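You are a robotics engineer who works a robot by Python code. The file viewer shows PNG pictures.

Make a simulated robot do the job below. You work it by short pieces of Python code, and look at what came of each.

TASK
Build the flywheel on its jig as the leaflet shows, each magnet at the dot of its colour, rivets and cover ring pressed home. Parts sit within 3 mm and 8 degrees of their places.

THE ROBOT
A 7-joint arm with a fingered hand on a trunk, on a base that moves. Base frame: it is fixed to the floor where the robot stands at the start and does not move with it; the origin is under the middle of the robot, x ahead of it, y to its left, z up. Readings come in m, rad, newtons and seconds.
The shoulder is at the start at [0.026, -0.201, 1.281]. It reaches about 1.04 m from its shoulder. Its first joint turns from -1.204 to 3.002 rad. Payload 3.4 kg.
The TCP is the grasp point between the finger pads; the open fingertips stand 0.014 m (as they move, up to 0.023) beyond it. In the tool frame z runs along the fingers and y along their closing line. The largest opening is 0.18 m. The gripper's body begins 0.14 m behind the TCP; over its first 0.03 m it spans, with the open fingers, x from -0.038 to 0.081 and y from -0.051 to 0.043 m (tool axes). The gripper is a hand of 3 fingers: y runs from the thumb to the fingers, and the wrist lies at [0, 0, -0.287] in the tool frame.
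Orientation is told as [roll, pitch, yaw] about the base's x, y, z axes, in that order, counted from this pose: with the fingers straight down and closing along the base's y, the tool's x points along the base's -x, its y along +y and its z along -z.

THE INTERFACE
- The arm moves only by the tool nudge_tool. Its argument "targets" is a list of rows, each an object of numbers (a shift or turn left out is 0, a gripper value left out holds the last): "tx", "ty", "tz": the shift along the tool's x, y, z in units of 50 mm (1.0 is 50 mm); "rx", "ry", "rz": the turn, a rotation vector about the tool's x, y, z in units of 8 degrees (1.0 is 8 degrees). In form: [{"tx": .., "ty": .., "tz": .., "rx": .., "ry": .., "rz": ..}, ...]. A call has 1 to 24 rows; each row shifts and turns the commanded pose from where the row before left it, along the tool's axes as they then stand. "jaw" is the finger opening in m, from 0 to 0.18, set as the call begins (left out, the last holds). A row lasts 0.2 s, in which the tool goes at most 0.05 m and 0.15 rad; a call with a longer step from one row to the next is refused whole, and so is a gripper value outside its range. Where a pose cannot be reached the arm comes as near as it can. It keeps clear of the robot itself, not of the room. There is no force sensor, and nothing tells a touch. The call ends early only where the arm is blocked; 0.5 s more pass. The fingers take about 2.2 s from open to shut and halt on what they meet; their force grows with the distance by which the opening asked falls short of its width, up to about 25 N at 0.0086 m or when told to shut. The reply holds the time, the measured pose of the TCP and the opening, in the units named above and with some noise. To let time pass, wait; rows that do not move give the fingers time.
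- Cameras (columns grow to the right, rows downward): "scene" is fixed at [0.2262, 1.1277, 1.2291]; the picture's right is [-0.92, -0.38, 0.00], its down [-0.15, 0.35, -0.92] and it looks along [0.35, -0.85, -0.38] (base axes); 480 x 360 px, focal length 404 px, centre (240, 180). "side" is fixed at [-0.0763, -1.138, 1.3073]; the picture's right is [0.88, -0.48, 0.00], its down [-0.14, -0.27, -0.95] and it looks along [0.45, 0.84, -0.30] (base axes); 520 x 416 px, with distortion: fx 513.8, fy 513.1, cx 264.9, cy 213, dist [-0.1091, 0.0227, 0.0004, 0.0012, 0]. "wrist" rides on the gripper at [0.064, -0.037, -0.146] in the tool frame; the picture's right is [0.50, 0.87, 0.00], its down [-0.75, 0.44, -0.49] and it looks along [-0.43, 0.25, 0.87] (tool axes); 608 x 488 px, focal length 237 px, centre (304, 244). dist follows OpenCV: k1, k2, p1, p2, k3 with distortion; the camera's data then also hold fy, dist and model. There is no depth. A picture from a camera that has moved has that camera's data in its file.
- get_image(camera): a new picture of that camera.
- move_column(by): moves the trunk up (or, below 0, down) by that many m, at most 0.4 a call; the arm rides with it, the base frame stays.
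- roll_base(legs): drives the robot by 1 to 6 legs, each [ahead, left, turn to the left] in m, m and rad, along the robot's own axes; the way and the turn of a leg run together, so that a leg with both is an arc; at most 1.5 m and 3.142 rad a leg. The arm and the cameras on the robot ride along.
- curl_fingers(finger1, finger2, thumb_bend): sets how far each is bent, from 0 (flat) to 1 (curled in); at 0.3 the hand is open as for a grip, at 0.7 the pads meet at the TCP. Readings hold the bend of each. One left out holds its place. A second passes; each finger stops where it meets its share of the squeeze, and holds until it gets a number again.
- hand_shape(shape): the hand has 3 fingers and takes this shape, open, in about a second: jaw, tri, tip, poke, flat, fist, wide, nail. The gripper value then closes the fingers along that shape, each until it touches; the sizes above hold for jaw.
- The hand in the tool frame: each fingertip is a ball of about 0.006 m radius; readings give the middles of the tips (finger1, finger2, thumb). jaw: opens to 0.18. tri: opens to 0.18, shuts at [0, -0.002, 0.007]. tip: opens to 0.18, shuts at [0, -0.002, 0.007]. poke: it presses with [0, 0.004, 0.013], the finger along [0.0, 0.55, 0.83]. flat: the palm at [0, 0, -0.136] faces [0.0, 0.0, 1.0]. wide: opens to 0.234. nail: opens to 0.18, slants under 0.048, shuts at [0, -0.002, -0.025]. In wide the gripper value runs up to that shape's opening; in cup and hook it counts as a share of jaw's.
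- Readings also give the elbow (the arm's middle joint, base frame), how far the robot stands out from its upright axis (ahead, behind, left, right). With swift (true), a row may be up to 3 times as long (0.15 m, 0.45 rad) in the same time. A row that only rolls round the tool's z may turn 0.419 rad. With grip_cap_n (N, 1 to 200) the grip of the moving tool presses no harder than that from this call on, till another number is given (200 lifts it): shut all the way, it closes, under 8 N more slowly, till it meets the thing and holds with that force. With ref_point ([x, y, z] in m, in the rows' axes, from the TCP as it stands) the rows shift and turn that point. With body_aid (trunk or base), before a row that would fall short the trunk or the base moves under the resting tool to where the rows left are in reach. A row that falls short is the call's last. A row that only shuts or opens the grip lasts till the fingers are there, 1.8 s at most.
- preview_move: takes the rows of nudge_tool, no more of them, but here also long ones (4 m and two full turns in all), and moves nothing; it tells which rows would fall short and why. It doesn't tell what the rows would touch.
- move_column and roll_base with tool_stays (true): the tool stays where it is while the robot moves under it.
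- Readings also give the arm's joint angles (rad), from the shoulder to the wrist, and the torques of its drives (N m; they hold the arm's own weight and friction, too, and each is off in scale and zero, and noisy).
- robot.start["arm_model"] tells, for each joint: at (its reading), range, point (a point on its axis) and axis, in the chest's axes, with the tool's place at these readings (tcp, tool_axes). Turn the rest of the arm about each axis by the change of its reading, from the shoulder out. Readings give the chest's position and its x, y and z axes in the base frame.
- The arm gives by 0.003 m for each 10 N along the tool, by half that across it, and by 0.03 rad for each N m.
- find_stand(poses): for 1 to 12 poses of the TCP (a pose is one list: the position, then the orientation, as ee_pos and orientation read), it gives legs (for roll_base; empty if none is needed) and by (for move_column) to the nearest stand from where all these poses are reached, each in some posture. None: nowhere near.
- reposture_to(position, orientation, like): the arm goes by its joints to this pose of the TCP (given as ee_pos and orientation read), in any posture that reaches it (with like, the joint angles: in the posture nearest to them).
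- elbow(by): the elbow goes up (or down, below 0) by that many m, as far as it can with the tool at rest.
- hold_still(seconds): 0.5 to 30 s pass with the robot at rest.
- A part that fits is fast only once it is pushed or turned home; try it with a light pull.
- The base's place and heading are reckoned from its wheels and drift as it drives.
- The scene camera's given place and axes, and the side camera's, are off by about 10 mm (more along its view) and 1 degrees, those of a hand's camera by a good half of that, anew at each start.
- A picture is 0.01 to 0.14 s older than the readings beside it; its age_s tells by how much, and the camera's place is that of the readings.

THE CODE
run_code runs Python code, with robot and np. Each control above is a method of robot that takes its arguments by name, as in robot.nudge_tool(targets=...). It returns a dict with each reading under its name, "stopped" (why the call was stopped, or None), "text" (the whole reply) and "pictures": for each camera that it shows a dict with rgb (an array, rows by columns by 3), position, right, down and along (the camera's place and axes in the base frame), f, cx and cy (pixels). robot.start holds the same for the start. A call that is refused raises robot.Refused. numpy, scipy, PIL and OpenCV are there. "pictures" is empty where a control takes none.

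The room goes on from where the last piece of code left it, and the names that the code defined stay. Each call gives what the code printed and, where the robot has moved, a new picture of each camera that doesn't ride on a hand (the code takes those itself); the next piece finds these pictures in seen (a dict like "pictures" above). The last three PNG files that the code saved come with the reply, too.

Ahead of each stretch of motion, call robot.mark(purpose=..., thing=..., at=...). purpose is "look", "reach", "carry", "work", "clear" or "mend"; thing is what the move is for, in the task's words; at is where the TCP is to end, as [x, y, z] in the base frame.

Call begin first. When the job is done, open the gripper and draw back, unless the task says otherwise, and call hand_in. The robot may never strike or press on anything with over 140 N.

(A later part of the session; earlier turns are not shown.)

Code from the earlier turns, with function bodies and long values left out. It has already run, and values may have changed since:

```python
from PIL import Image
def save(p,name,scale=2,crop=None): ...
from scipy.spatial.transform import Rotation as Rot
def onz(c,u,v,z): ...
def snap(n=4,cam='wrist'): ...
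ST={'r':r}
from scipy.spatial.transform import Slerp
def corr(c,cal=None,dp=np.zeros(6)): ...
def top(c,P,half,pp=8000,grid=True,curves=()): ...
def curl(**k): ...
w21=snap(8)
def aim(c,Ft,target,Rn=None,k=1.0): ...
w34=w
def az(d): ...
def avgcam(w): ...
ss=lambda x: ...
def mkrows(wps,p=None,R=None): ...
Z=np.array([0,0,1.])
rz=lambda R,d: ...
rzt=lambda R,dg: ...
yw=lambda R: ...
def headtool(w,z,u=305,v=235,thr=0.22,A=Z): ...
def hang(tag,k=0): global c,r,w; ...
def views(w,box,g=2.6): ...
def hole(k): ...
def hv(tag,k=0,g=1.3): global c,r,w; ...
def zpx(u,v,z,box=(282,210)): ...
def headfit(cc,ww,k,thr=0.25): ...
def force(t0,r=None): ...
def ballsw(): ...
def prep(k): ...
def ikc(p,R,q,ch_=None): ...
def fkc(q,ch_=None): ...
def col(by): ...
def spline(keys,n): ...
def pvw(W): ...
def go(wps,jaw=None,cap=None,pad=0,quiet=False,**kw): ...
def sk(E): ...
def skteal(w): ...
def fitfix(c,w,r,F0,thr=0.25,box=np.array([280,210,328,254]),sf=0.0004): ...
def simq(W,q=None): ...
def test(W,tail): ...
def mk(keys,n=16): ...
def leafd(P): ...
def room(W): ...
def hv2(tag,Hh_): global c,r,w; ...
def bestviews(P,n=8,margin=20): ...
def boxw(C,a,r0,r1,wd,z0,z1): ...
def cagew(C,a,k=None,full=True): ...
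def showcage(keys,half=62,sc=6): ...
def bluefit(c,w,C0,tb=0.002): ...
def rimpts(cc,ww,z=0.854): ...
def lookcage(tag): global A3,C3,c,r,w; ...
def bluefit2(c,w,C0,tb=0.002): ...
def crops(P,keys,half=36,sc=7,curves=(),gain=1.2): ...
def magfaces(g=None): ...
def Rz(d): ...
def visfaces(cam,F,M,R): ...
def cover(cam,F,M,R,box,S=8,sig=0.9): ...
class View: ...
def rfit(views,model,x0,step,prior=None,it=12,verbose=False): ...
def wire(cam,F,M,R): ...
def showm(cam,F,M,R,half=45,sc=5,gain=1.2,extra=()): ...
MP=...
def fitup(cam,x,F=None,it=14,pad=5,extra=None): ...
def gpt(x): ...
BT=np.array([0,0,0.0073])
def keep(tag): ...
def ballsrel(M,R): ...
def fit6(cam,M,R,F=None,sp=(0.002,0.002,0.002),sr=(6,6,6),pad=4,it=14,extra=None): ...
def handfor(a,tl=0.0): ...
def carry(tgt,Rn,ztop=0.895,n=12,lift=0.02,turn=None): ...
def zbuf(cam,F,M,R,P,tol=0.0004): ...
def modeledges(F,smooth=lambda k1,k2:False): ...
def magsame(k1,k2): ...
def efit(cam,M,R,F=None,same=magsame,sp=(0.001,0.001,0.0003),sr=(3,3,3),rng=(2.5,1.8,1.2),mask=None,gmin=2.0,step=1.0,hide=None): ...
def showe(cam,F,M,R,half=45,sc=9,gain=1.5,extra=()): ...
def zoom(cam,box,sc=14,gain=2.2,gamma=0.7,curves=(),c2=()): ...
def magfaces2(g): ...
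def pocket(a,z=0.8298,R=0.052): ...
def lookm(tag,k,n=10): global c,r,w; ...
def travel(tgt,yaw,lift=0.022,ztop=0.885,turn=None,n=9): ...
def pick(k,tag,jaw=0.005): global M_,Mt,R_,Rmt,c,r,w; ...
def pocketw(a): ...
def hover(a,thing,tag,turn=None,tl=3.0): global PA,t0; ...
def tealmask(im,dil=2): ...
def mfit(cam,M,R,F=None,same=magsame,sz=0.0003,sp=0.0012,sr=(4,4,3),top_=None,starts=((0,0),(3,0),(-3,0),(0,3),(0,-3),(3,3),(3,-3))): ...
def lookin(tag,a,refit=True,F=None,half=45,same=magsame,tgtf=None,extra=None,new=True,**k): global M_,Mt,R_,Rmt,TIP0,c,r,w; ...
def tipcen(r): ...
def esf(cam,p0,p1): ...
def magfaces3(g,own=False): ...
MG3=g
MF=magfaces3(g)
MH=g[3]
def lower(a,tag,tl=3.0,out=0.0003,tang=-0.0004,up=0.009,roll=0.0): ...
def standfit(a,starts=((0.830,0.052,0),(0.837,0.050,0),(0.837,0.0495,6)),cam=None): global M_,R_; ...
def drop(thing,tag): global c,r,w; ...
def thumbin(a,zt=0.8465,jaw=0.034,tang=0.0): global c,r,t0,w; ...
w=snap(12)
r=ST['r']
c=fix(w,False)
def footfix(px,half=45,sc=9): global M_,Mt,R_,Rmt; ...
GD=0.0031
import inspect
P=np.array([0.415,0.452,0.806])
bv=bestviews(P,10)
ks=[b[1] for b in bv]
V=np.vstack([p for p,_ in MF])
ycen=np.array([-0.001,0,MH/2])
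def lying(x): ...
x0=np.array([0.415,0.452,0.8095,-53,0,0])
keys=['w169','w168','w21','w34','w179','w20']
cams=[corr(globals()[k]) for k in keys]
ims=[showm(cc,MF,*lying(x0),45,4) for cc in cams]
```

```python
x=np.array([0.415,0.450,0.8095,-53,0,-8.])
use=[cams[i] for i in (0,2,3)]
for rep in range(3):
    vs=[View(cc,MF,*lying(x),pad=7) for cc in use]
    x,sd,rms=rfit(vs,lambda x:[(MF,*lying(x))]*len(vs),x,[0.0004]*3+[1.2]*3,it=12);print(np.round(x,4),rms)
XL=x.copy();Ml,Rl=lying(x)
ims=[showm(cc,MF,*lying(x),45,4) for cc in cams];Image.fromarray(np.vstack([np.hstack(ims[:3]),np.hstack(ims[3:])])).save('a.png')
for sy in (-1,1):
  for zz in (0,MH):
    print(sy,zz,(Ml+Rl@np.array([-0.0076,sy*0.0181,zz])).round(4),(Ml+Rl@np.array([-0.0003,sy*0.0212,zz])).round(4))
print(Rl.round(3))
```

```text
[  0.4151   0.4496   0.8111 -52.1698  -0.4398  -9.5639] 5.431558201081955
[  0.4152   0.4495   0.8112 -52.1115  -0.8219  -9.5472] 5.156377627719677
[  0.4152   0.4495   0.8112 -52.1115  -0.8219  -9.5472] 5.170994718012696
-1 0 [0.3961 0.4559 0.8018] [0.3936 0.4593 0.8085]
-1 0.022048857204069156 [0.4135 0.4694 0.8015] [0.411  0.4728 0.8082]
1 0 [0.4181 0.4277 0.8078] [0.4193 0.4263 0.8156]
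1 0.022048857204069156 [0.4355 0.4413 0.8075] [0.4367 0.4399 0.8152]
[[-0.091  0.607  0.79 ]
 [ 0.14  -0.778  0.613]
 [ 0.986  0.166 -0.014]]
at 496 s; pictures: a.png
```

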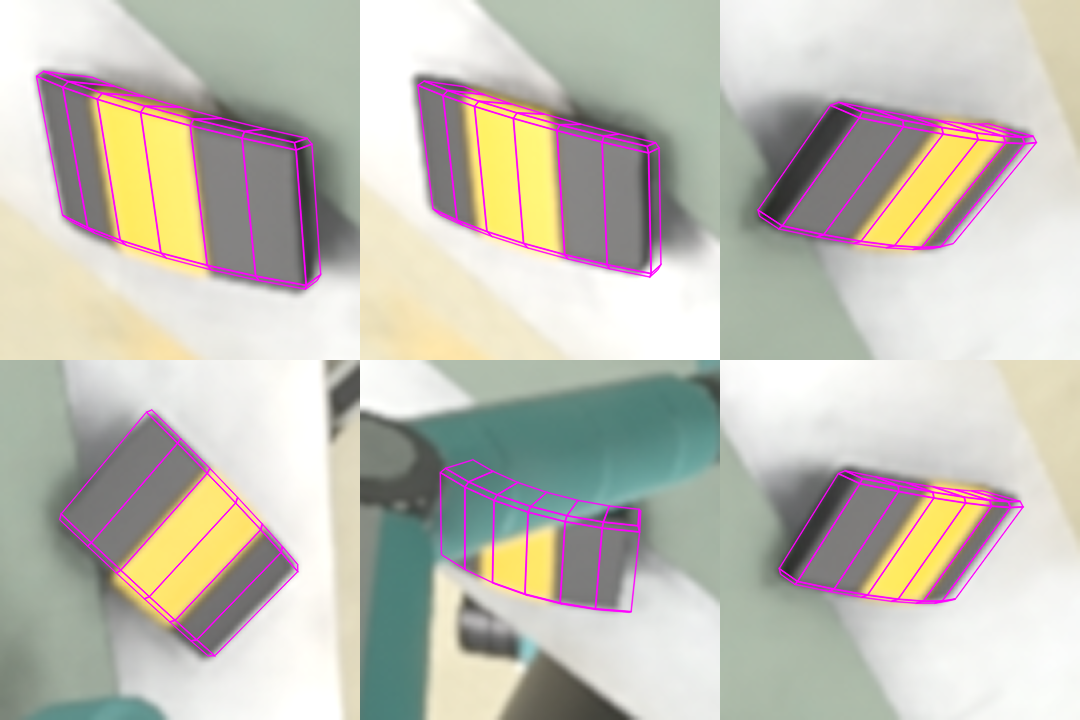

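```python
cc=corr(w34);edge=[np.array([[0.396,0.40,0.8005],[0.396,0.50,0.8005]])]
Image.fromarray(np.hstack([top(corr(w34),np.array([0.415,0.45,0.8005]),0.05,7000,curves=edge),top(corr(w21),np.array([0.415,0.45,0.8005]),0.05,7000,curves=edge)])).save('a.png')
```

```text
at 496 s; pictures: a.png
```

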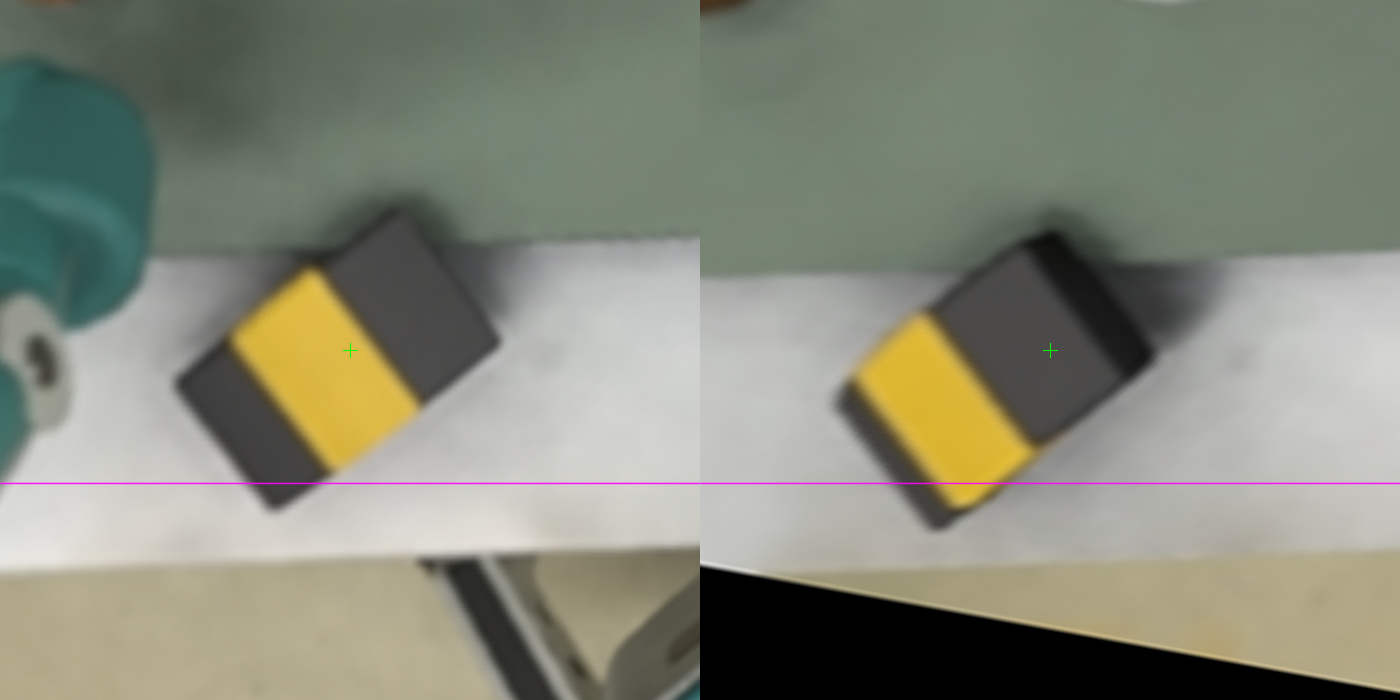

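```python
rr=0.0314;PM=np.array([-rr*0.433,-rr/4,0.0070]);UT=np.array([-0.5,0.866,0]);DT=np.array([0.866,0.5,0]);BTOOL=np.c_[DT,UT,Z]
def pinchR(azd,L,dip=0.0):
    u=az(azd-90)*np.cos(np.radians(dip))-Z*np.sin(np.radians(dip));h=az(azd);n=np.cross(h,u);n/=np.linalg.norm(n)  # n is down
    d=h*np.cos(np.radians(L))+n*np.sin(np.radians(L));R_=np.c_[d,u,np.cross(d,u)]@BTOOL.T;return Rot.from_matrix(R_).as_matrix()
Ml=Ml-Z*0.0012 if Ml[2]>0.8115 else Ml
def pinchpt(Ml,Rl): 
    p=Ml+Rl@np.array([-0.00035,0,0.0055]);p[2]=0.8101;return p
PP=pinchpt(Ml,Rl);print(Ml,PP)
for L in (20,30,40):
    Rg=pinchR(217.9,L,6.0);tg=PP-Rg@PM
    W=carry(tg+Z*0.03,Rg,ztop=0.895,turn=68,lift=0.025)+[(tg,None)]
    print(L,yw(Rg),tg,pvw(W),room(W));print(simq(W)[-1].round(2))
    print([(tg+Rg@np.array([r_*np.cos(np.radians(a_)),r_*np.sin(np.radians(a_)),0.007])).round(4) for r_,a_ in ((0.046,30),(0.046,150),(rr,150),(0.046,270),(rr,270))])
```

```text
[0.4064 0.4429 0.8111] [0.4108 0.4462 0.8101]
20 67.02212830529871 [0.3972 0.4358 0.8113] (15, 'every row is in reach\n') leaf 0.307 low 0.942
[ 1.02  0.54 -1.58  2.2  -2.48  1.75  2.67]
[array([0.3664, 0.4088, 0.7891]), array([0.3917, 0.4819, 0.8084]), array([0.3942, 0.4675, 0.8073]), array([0.4404, 0.4194, 0.8167]), array([0.4274, 0.4249, 0.8129])]
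30 65.30679264290995 [0.3974 0.4355 0.8083] (15, 'every row is in reach\n') leaf 0.307 low 0.922
[ 0.96  0.52 -1.65  2.28 -2.74  1.83  2.73]
[array([0.3706, 0.4108, 0.7794]), array([0.3912, 0.4816, 0.8096]), array([0.3942, 0.4675, 0.8073]), array([0.4399, 0.4191, 0.8179]), array([0.4274, 0.4249, 0.8129])]
40 62.73359554813021 [0.3981 0.4357 0.8054] (17, 'would fall short: row 13 (row 13: joint 6, 7 at its end (1 is at the shoulder); short by 0.03 m and 0.122 rad; another posture of the arm reaches the last pose; with body_aid the robot looks for a place from which the rows are in reach)\n') leaf 0.307 low 0.900
[ 1.09  0.41 -1.93  2.3  -2.86  1.88  2.97]
[array([0.376 , 0.4139, 0.7707]), array([0.3906, 0.4813, 0.8106]), array([0.3942, 0.4675, 0.8073]), array([0.4392, 0.4188, 0.8189]), array([0.4274, 0.4249, 0.8129])]
at 496 s; pictures: scene, side
```

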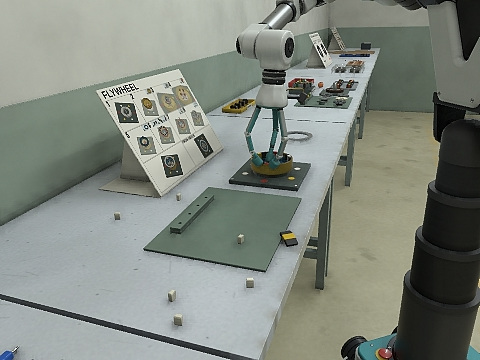

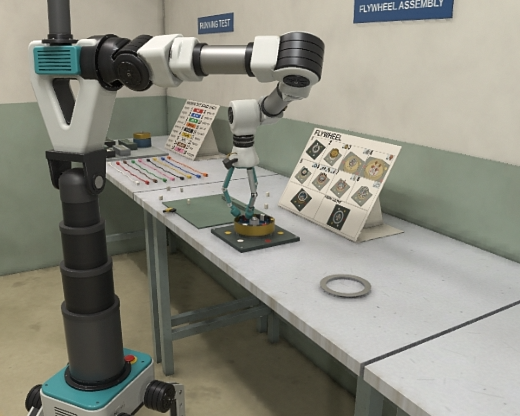

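```python
Rg=pinchR(217.9,30,6.0);tg=PP-Rg@PM
W0=carry(tg+Z*0.03,Rg,ztop=0.895,turn=68,lift=0.025)+[(tg,None)]
def standpath(P0,P1,a1,L1,n=16,a0=37.9,L0=30,dip0=6.0,h=0.05):
    W=[(P0+Z*0.006,0),(P0+Z*0.016,0.03)];W=[(p-pinchR(a0+180,L0+(L1-L0)*v,dip0)@PM,pinchR(a0+180,L0+(L1-L0)*v,dip0)) for p,v in W]
    A=P0+Z*0.016
    for s in np.linspace(0,1,n+1)[1:]:
        v=0.03+0.97*(0.6*s+0.4*ss(s));u=ss(np.clip((s-0.2)/0.8,0,1));p=A+(P1-A)*u;p[2]+=(h-0.016)*np.sin(np.pi*s**0.7)
        Rn=pinchR(a0+180+(a1-a0)*(0.6*s+0.4*ss(s)),L0+(L1-L0)*v,dip0*(1-s));W.append((p-Rn@PM,Rn))
    return W
for P1 in (np.array([0.48,0.37,0.835]),np.array([0.53,0.36,0.835])):
  for a1 in (70,105,130,152):
    W1=standpath(PP,P1,a1,-50);W=W0+W1
    print(P1,a1,pvw(W),room(W),simq(W)[-1].round(2))
```

```text
[0.48  0.37  0.835] 70 (33, 'every row is in reach\n') leaf 0.277 low 0.922 [ 1.42  0.34 -2.07  1.2  -1.24  1.82  1.36]
[0.48  0.37  0.835] 105 (33, 'every row is in reach\n') leaf 0.307 low 0.922 [ 1.5   0.18 -2.18  1.41 -1.47  1.81  1.15]
[0.48  0.37  0.835] 130 (38, 'every row is in reach\n') leaf 0.307 low 0.922 [ 1.55  0.1  -2.24  1.64 -1.66  1.77  1.05]
[0.48  0.37  0.835] 152 (43, 'every row is in reach\n') leaf 0.307 low 0.922 [ 1.58  0.05 -2.3   1.86 -1.86  1.75  1.  ]
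[0.53  0.36  0.835] 70 (33, 'every row is in reach\n') leaf 0.234 low 0.922 [ 1.42  0.37 -2.08  1.11 -1.28  1.85  1.23]
[0.53  0.36  0.835] 105 (33, 'every row is in reach\n') leaf 0.285 low 0.922 [ 1.51  0.25 -2.18  1.37 -1.53  1.81  1.04]
[0.53  0.36  0.835] 130 (38, 'every row is in reach\n') leaf 0.307 low 0.922 [ 1.56  0.2  -2.24  1.62 -1.73  1.77  0.95]
[0.53  0.36  0.835] 152 (43, 'every row is in reach\n') leaf 0.307 low 0.922 [ 1.6   0.17 -2.3   1.86 -1.95  1.74  0.9 ]
at 496 s; pictures: scene, side
```

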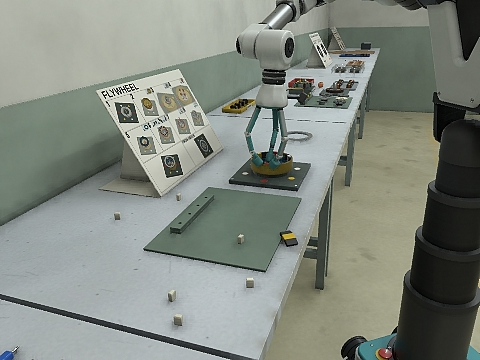

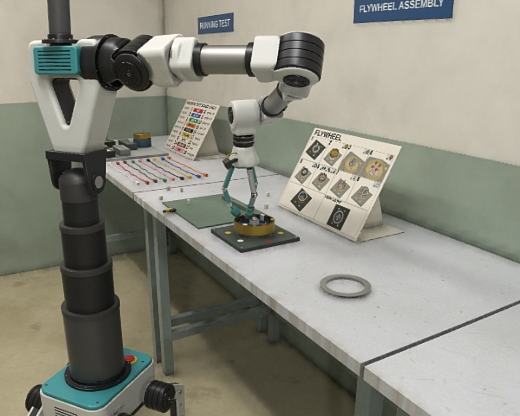

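```python
W=carry(tg+Z*0.022,Rg,ztop=0.897,turn=66,lift=0.028);W[0]=(ST['p']+Z*0.010,None)
robot.mark(purpose='reach',thing='yellow magnet',at=list(tg))
go(W,jaw=0.08,cap=8)
def looklie(tag):
    global w,c,r,XL,Ml,Rl
    w=snap(10);r=ST['r'];c=avgcam(w);keep(tag)
    M0,R0_=lying(XL0);M0=M0-Z*0.0012
    Ml,Rl,y,sd,rms=fit6(c,M0,R0_,MF,sp=(0.0003,0.003,0.003),sr=(3,2,2));print((y[:3]*1000).round(1),y[3:].round(1),round(rms,1))
    print('balls in magnet axes',ballsrel(Ml,Rl).tolist(),'z',ballsw()[:,2].round(4),'f1',ballsw()[0])
    Image.fromarray(showm(c,MF,Ml,Rl,70,7)).save('a.png')
XL0=XL.copy();looklie(211);save(w,'b.png') if False else Image.fromarray(w['rgb'].astype(np.uint8)).resize((1216,976)).save('b.png')
```

```text
t 499.2 pos [0.3966 0.4352 0.8317] err mm [-0.8 -0.3  1.4] rot err deg [-0.06  0.02  0.13] w 0.0796 q [ 1.    0.5  -1.63  2.32 -2.68  1.88  2.75] stopped None
[ 1.9 -0.4 -4.1] [-1.   3.   0.2] 5.6
balls in magnet axes [[-9.0, 2.0, -44.6], [26.2, -35.8, 16.1], [20.1, 43.1, 16.5]] z [0.8021 0.8332 0.8399] f1 [0.3696 0.4114 0.8021]
at 499 s; pictures: scene, side, a.png, b.png
```

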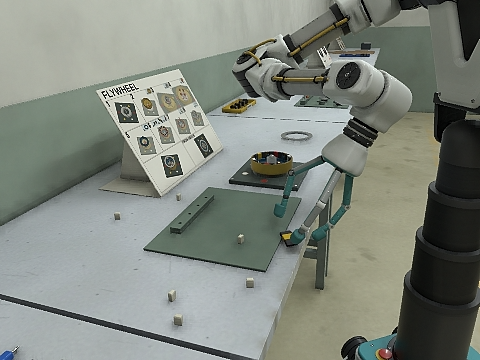

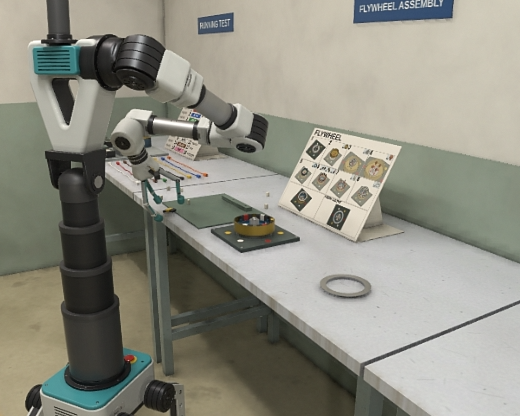

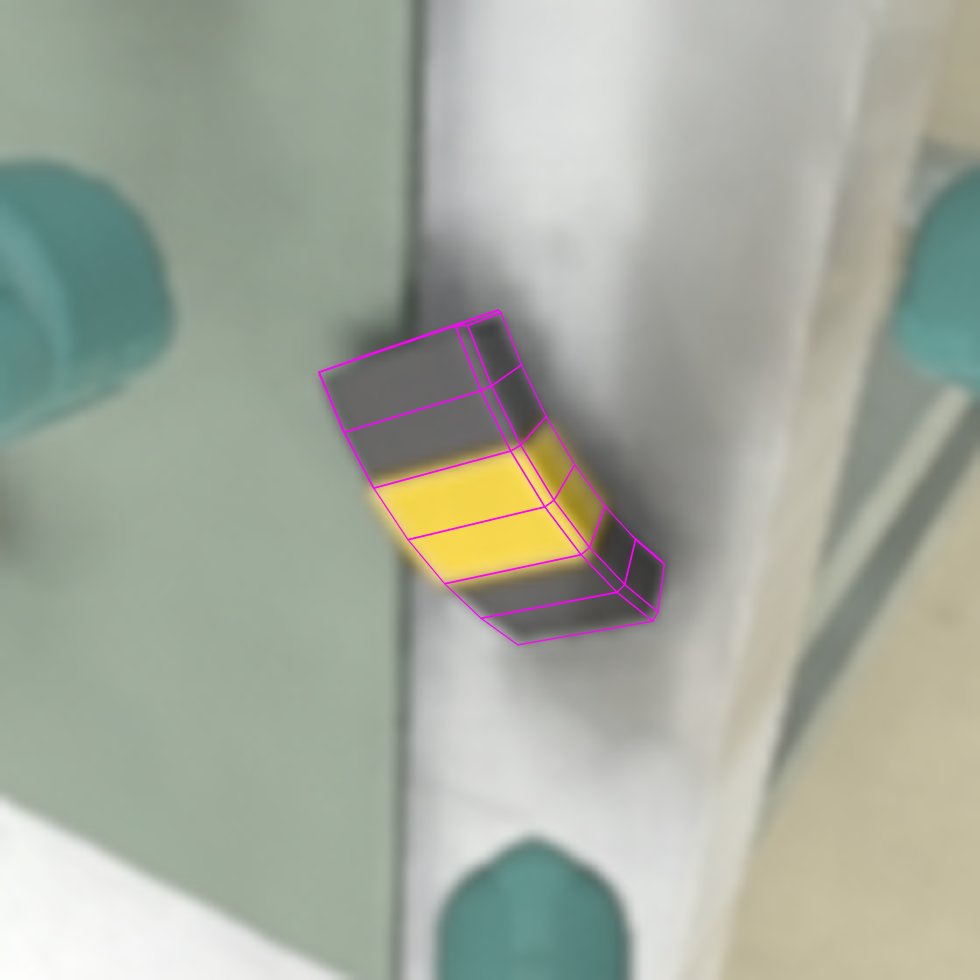

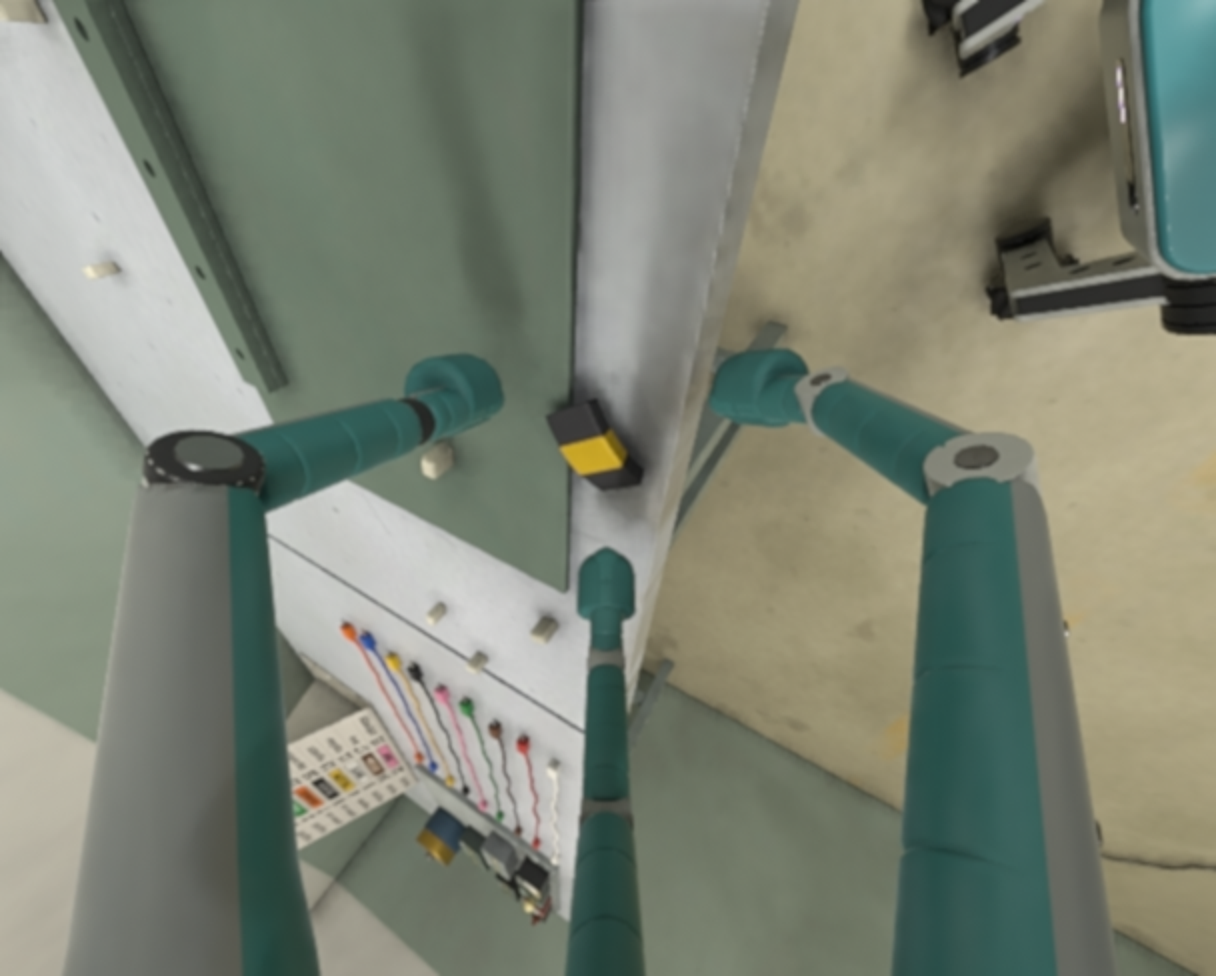

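```python
def alongray(M,z):
    cen=M+Rl@ycen;d=cen-c['position'];return M+d*(z-M[2])/d[2]
M1=alongray(Ml,0.8111+0.0008);PP=M1+Rl@np.array([-0.00035,0,0.0055]);print(PP);PP[2]=0.8106
zaz=np.degrees(np.arctan2(Rl[1,2],Rl[0,2]));print(zaz)
Rg=pinchR(zaz+180,30,6.0);t1=aim(c,PM,PP,Rg,k=0.7);print(t1-ST['p'])
go([(ST['p']+(t1-ST['p'])*[1,1,0.5],Rg),(t1,None)]);t0=ST['r']['joint torques']
looklie(212)
def predclosed():
    return [((c['tcp']+c['Rt']@np.array([rr*np.cos(np.radians(a_)),rr*np.sin(np.radians(a_)),0.007])-Ml)@Rl*1000).round(1).tolist() for a_ in (150,270)],[(c['tcp']+c['Rt']@np.array([rr*np.cos(np.radians(a_)),rr*np.sin(np.radians(a_)),0.007]))[2].round(4) for a_ in (150,270)]
print(predclosed(),Ml)
```

```text
[0.4073 0.4447 0.8118]
37.34581780677159
[-0.003  -0.0017 -0.022 ]
t 500.0 pos [0.3938 0.4343 0.8108] err mm [-0.7  0.5  2.5] rot err deg [0.09 0.09 0.27] w 0.0796 q [ 0.97  0.5  -1.66  2.28 -2.73  1.85  2.76] stopped None
[ 2.  -0.7 -5. ] [-2.5  2.6 -1.5] 4.4
balls in magnet axes [[-30.0, -1.7, -47.4], [6.7, -39.5, 12.4], [-1.9, 39.1, 14.4]] z [0.7809 0.8119 0.8186] f1 [0.3664 0.4106 0.7809]
([[1.5, -27.9, 6.3], [-3.5, 26.2, 8.2]], [np.float64(0.8088), np.float64(0.8144)]) [0.4015 0.4409 0.8124]
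at 500 s; pictures: scene, side, a.png
```

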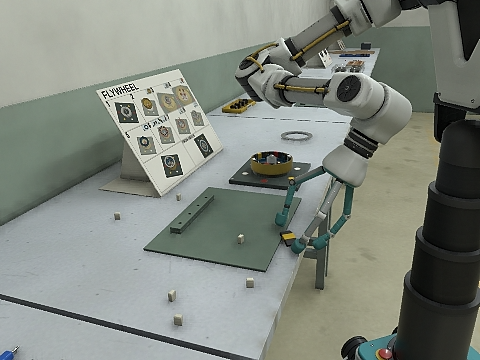

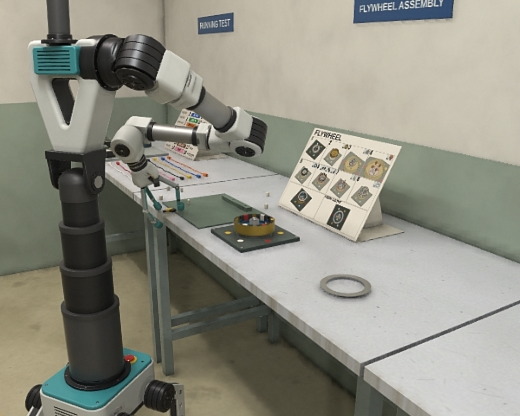

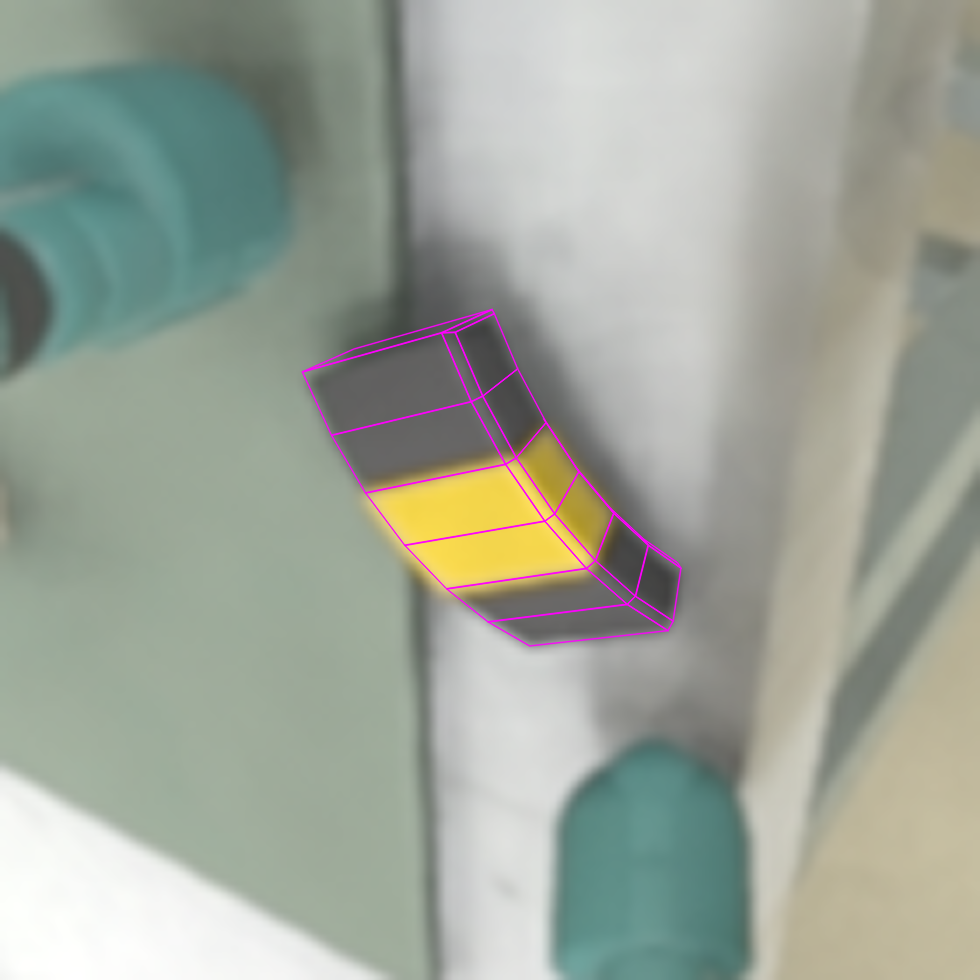

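```python
TB=np.array([0,-rr,0.007]);Rg=pinchR(zaz+180+1,30,7.6);A=ST['p']+ST['R']@TB-Rl[:,2]*0.0014+Z*0.0000
go([(A-Rg@TB,Rg)],quiet=True)
curl(finger2=0.66,thumb_bend=0.66)
looklie(213);print(force(t0).round(1))
```

```text
t 502.0 pos [0.3914 0.4335 0.8103] err mm [-1.8  1.1  2.8] rot err deg [0.29 0.11 0.21] w 0.0494 q [ 0.97  0.48 -1.67  2.28 -2.73  1.87  2.74] stopped None
tips [[0.0399, 0.0232, 0.0069], [-0.03, 0.0167, 0.0078], [0.0002, -0.0277, 0.0078]] [0.52, 0.57, 0.61]
[ 3.5  4.  -8.5] [-5.2  6.   9.4] 7.6
balls in magnet axes [[-29.1, 3.3, -47.6], [-7.2, -34.8, 7.1], [-2.4, 18.6, 9.2]] z [0.7806 0.8078 0.8127] f1 [0.3659 0.4084 0.7806]
[ 0.3  1.2 -0.3]
at 502 s; pictures: scene, side, a.png
```

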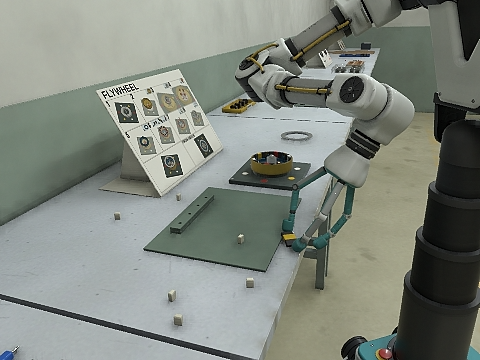

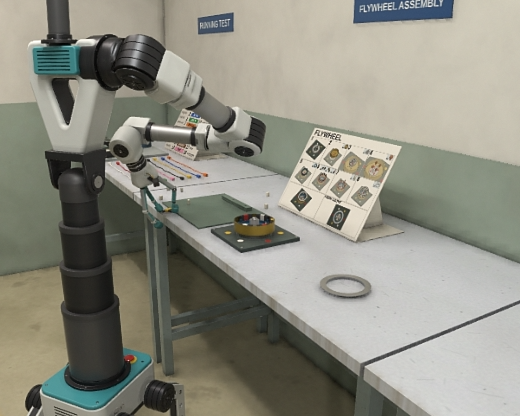

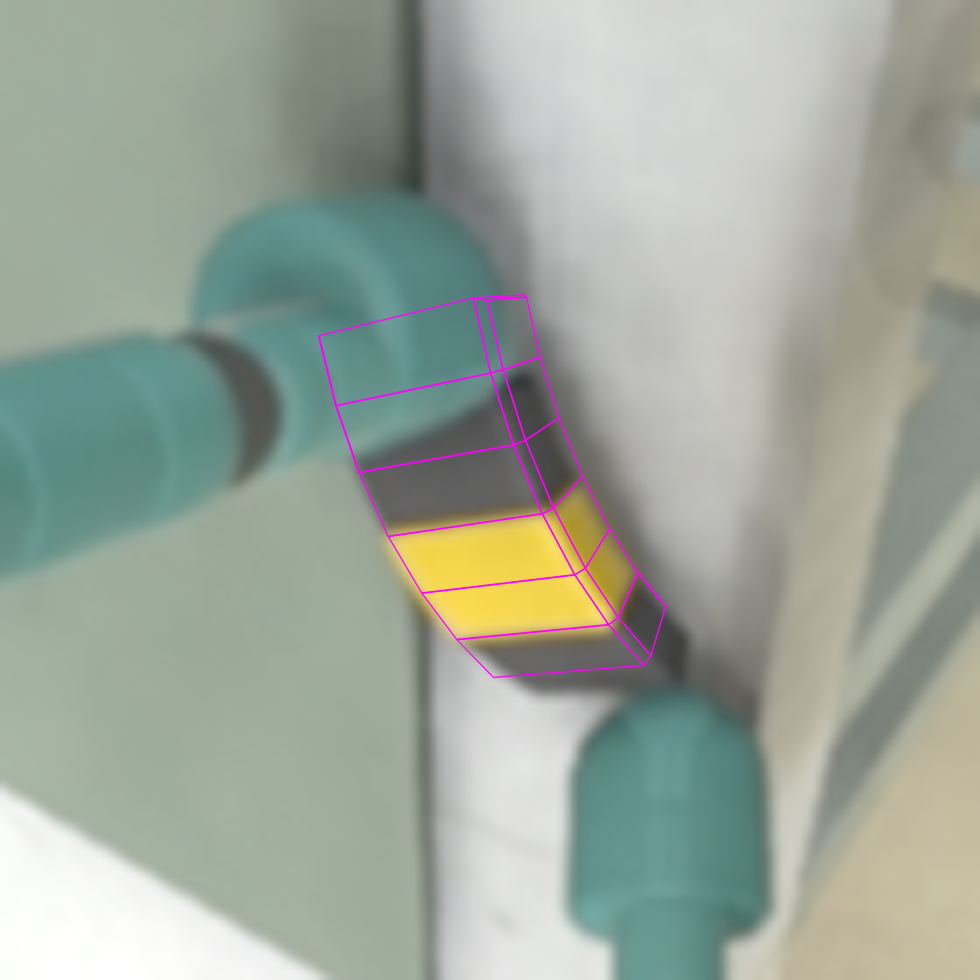

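```python
M0,R0_=lying(XL0);B=ballsw();mid=(B[1]+B[2])/2
M0=mid-R0_@np.array([-0.0015,0,0.0055])
Ml,Rl,y,sd,rms=fit6(c,M0,R0_,MF,sp=(0.0003,0.0003,0.002),sr=(3,2,2));print((y[:3]*1000).round(1),y[3:].round(1),round(rms,1));print(ballsrel(Ml,Rl).tolist(),Ml,Rl.round(3))
M2,R2,y,sd,rms,n=efit(c,Ml,Rl,sp=(0.001,0.001,0.002),sr=(3,3,3),rng=(3.5,2.5,1.5,1.0));print(ballsrel(M2,R2).tolist(),rms,n)
Image.fromarray(np.hstack([showm(c,MF,Ml,Rl,50,7),showm(c,MF,M2,R2,50,7)])).save('a.png')
```

```text
[ 1.   1.1 -0.6] [-5.   3.3  0. ] 5.1
[[-30.2, 6.0, -48.8], [-0.2, -27.4, 5.2], [-4.2, 26.1, 6.8]] [0.3991 0.4433 0.8122] [[-0.137  0.536  0.833]
 [ 0.105 -0.828  0.55 ]
 [ 0.985  0.163  0.057]]
[[-30.1, 6.1, -48.6], [-0.8, -28.0, 5.3], [-5.1, 25.5, 7.8]] 0.3014566579232343 38
at 502 s; pictures: a.png
```

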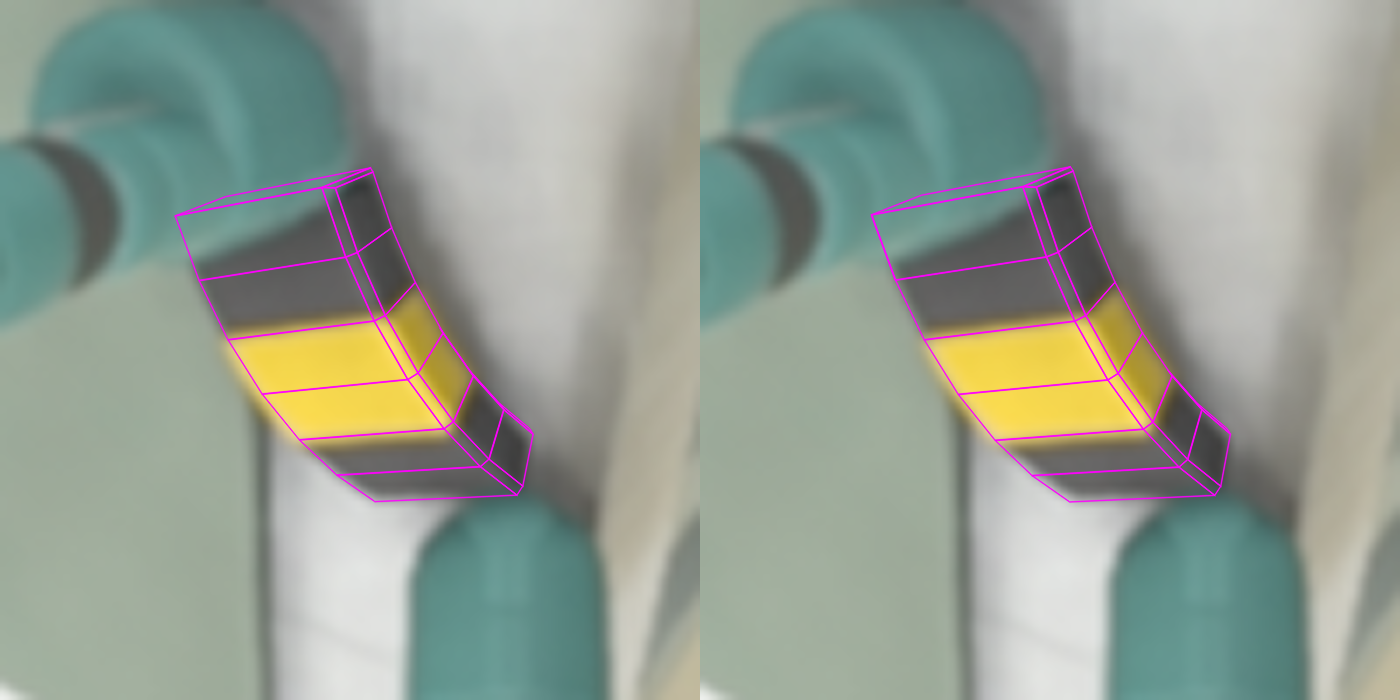

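```python
FL=np.diag([1.,-1,-1]);Rf=Rl@FL;Mf=Ml+Rl@np.array([0,0,MH])
Mt=c['Rt'].T@(Mf-c['tcp']);Rmt=c['Rt'].T@Rf;TIP0=tipcen(r);tp=np.array(r['fingertips']);PM=(tp[1]+tp[2])/2
a1=120;Rn=handfor(a1,11);P0=ST['p']+ST['R']@PM;P1=np.array([0.48,0.37,0.806+0.016+0.008]);da=a1-zaz
sl=Slerp([0,1],Rot.from_matrix([ST['R'],Rz(-da)@Rn]));W=[];n=17
for s in np.linspace(0,1,n+1)[1:]:
    v1=np.clip(s/0.9,0,1);v1=0.8*v1+0.2*ss(v1);v2=np.clip((s-0.12)/0.88,0,1);v2=0.6*v2+0.4*ss(v2);u=ss(np.clip((s-0.12)/0.88,0,1))
    p=P0+(P1-P0)*u;p[2]=P0[2]+(0.838-P0[2])*np.sin(min(1,s/0.35)*np.pi/2)-(0.838-P1[2])*ss(np.clip((s-0.7)/0.3,0,1))
    Rs=Rz(da*v2)@sl(v1).as_matrix();W.append((p-Rs@PM,Rs))
print(pvw(W),room(W),len(mkrows(W)[0]))
for p,R_ in W[:8]: print((p+R_@tp[0]).round(3),(p+R_@PM).round(3))
print('lean end',np.degrees(np.arccos(-Rn[2,2])))
```

```text
(21, 'every row is in reach\n') leaf 0.320 low 0.933 21
[0.365 0.406 0.791] [0.405 0.445 0.816]
[0.363 0.405 0.803] [0.405 0.445 0.823]
[0.365 0.401 0.814] [0.406 0.445 0.829]
[0.37  0.395 0.824] [0.409 0.442 0.834]
[0.378 0.387 0.833] [0.413 0.438 0.837]
[0.388 0.378 0.84 ] [0.418 0.432 0.838]
[0.4   0.37  0.846] [0.424 0.426 0.838]
[0.414 0.361 0.853] [0.431 0.419 0.838]
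lean end 51.714777869805374
at 502 s; pictures: scene, side
```

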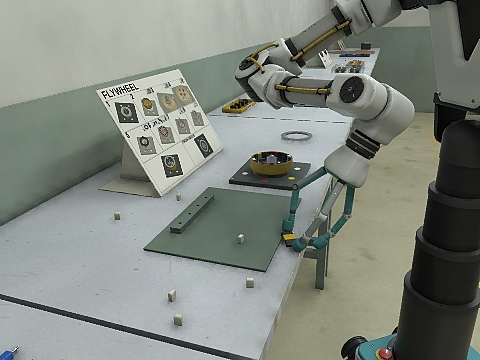

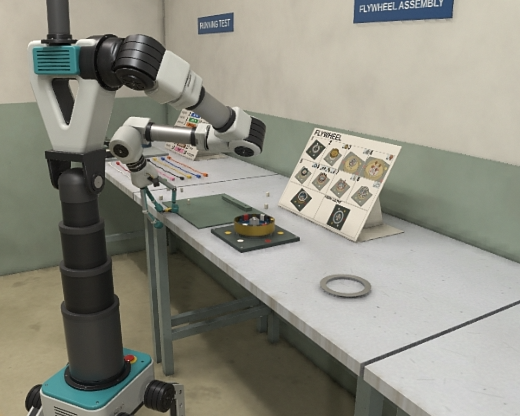

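```python
robot.mark(purpose='carry',thing='yellow magnet',at=list(W[-1][0]-Z*0.008))
go(W);t0=ST['r']['joint torques']
w=snap(10);r=ST['r'];c=avgcam(w);keep(214);print(r['fingertips'])
M_=c['tcp']+c['Rt']@Mt;R_=c['Rt']@Rmt
Image.fromarray(showm(c,MF,M_,R_,70,7)).save('a.png');Image.fromarray(w['rgb'].astype(np.uint8)).resize((1216,976)).save('b.png')
```

```text
t 507.0 pos [0.4844 0.3701 0.8479] err mm [-1.2  1.2  1.2] rot err deg [-0.11  0.05  0.24] w 0.0404 q [ 1.46  0.15 -2.14  1.45 -1.6   1.88  0.97] stopped None
[[0.0399, 0.0232, 0.0069], [-0.0278, 0.016, 0.008], [-0.0002, -0.0156, 0.0083]]
at 507 s; pictures: scene, side, a.png, b.png
```

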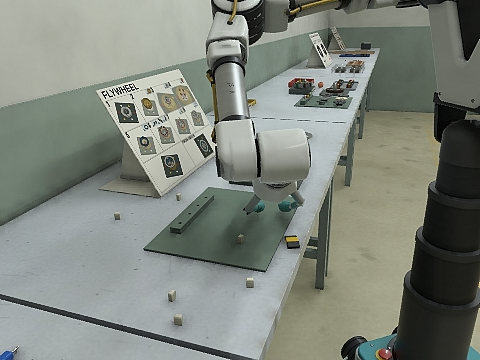

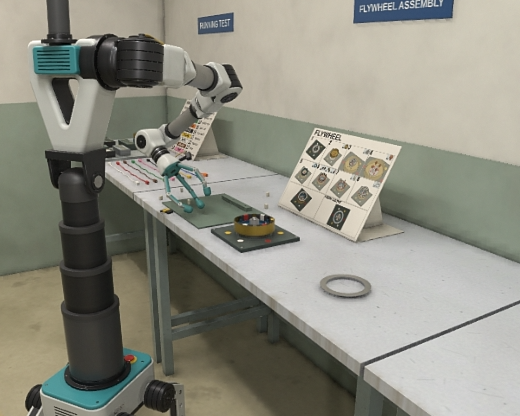

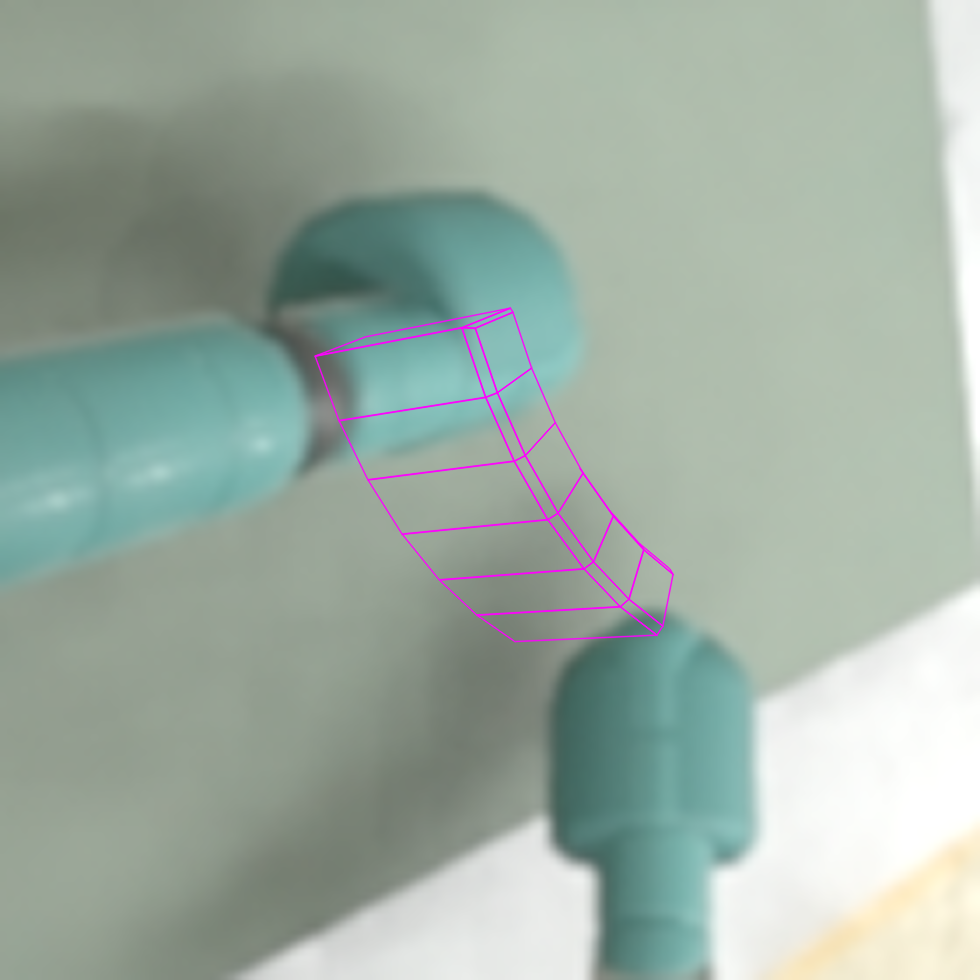

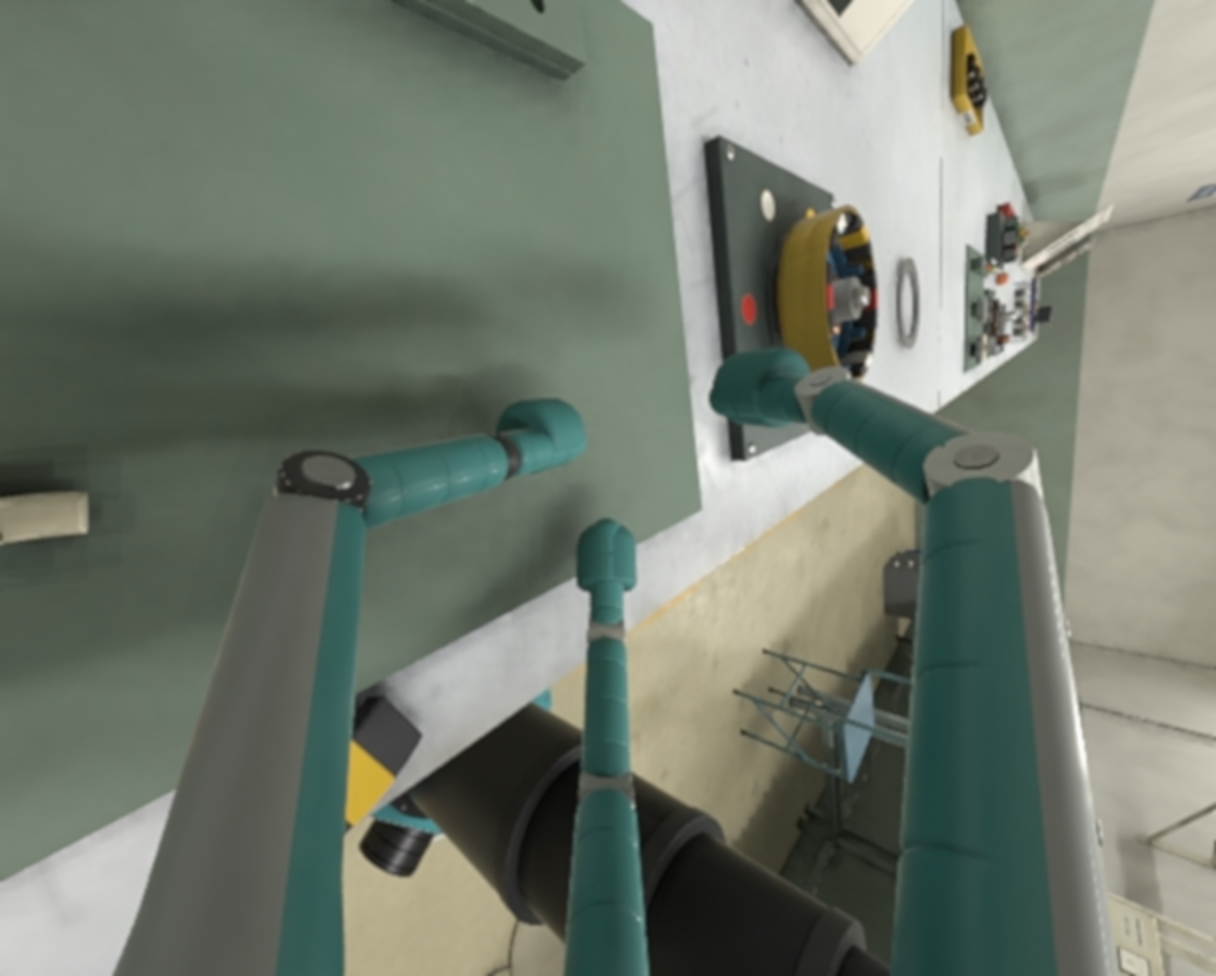

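```python
ws=snap(12,'scene');wd=snap(12,'side')
Image.fromarray(np.hstack([zoom(c,(150,325,250,435),7,1.2),np.asarray(Image.fromarray(ws['rgb'][215:270,265:320].astype(np.uint8)).resize((770,770),Image.BICUBIC))])).save('a.png')
print(onz(c,(210,368),0.808),onz(c,(193,349),0.808),onz(c,(176,410),0.808))
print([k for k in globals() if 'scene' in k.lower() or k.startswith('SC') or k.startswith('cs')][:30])
```

```text
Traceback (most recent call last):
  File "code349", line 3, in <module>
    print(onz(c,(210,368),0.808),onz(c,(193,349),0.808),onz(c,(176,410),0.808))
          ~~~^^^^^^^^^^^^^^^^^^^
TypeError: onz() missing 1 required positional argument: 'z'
at 507 s; pictures: a.png
```

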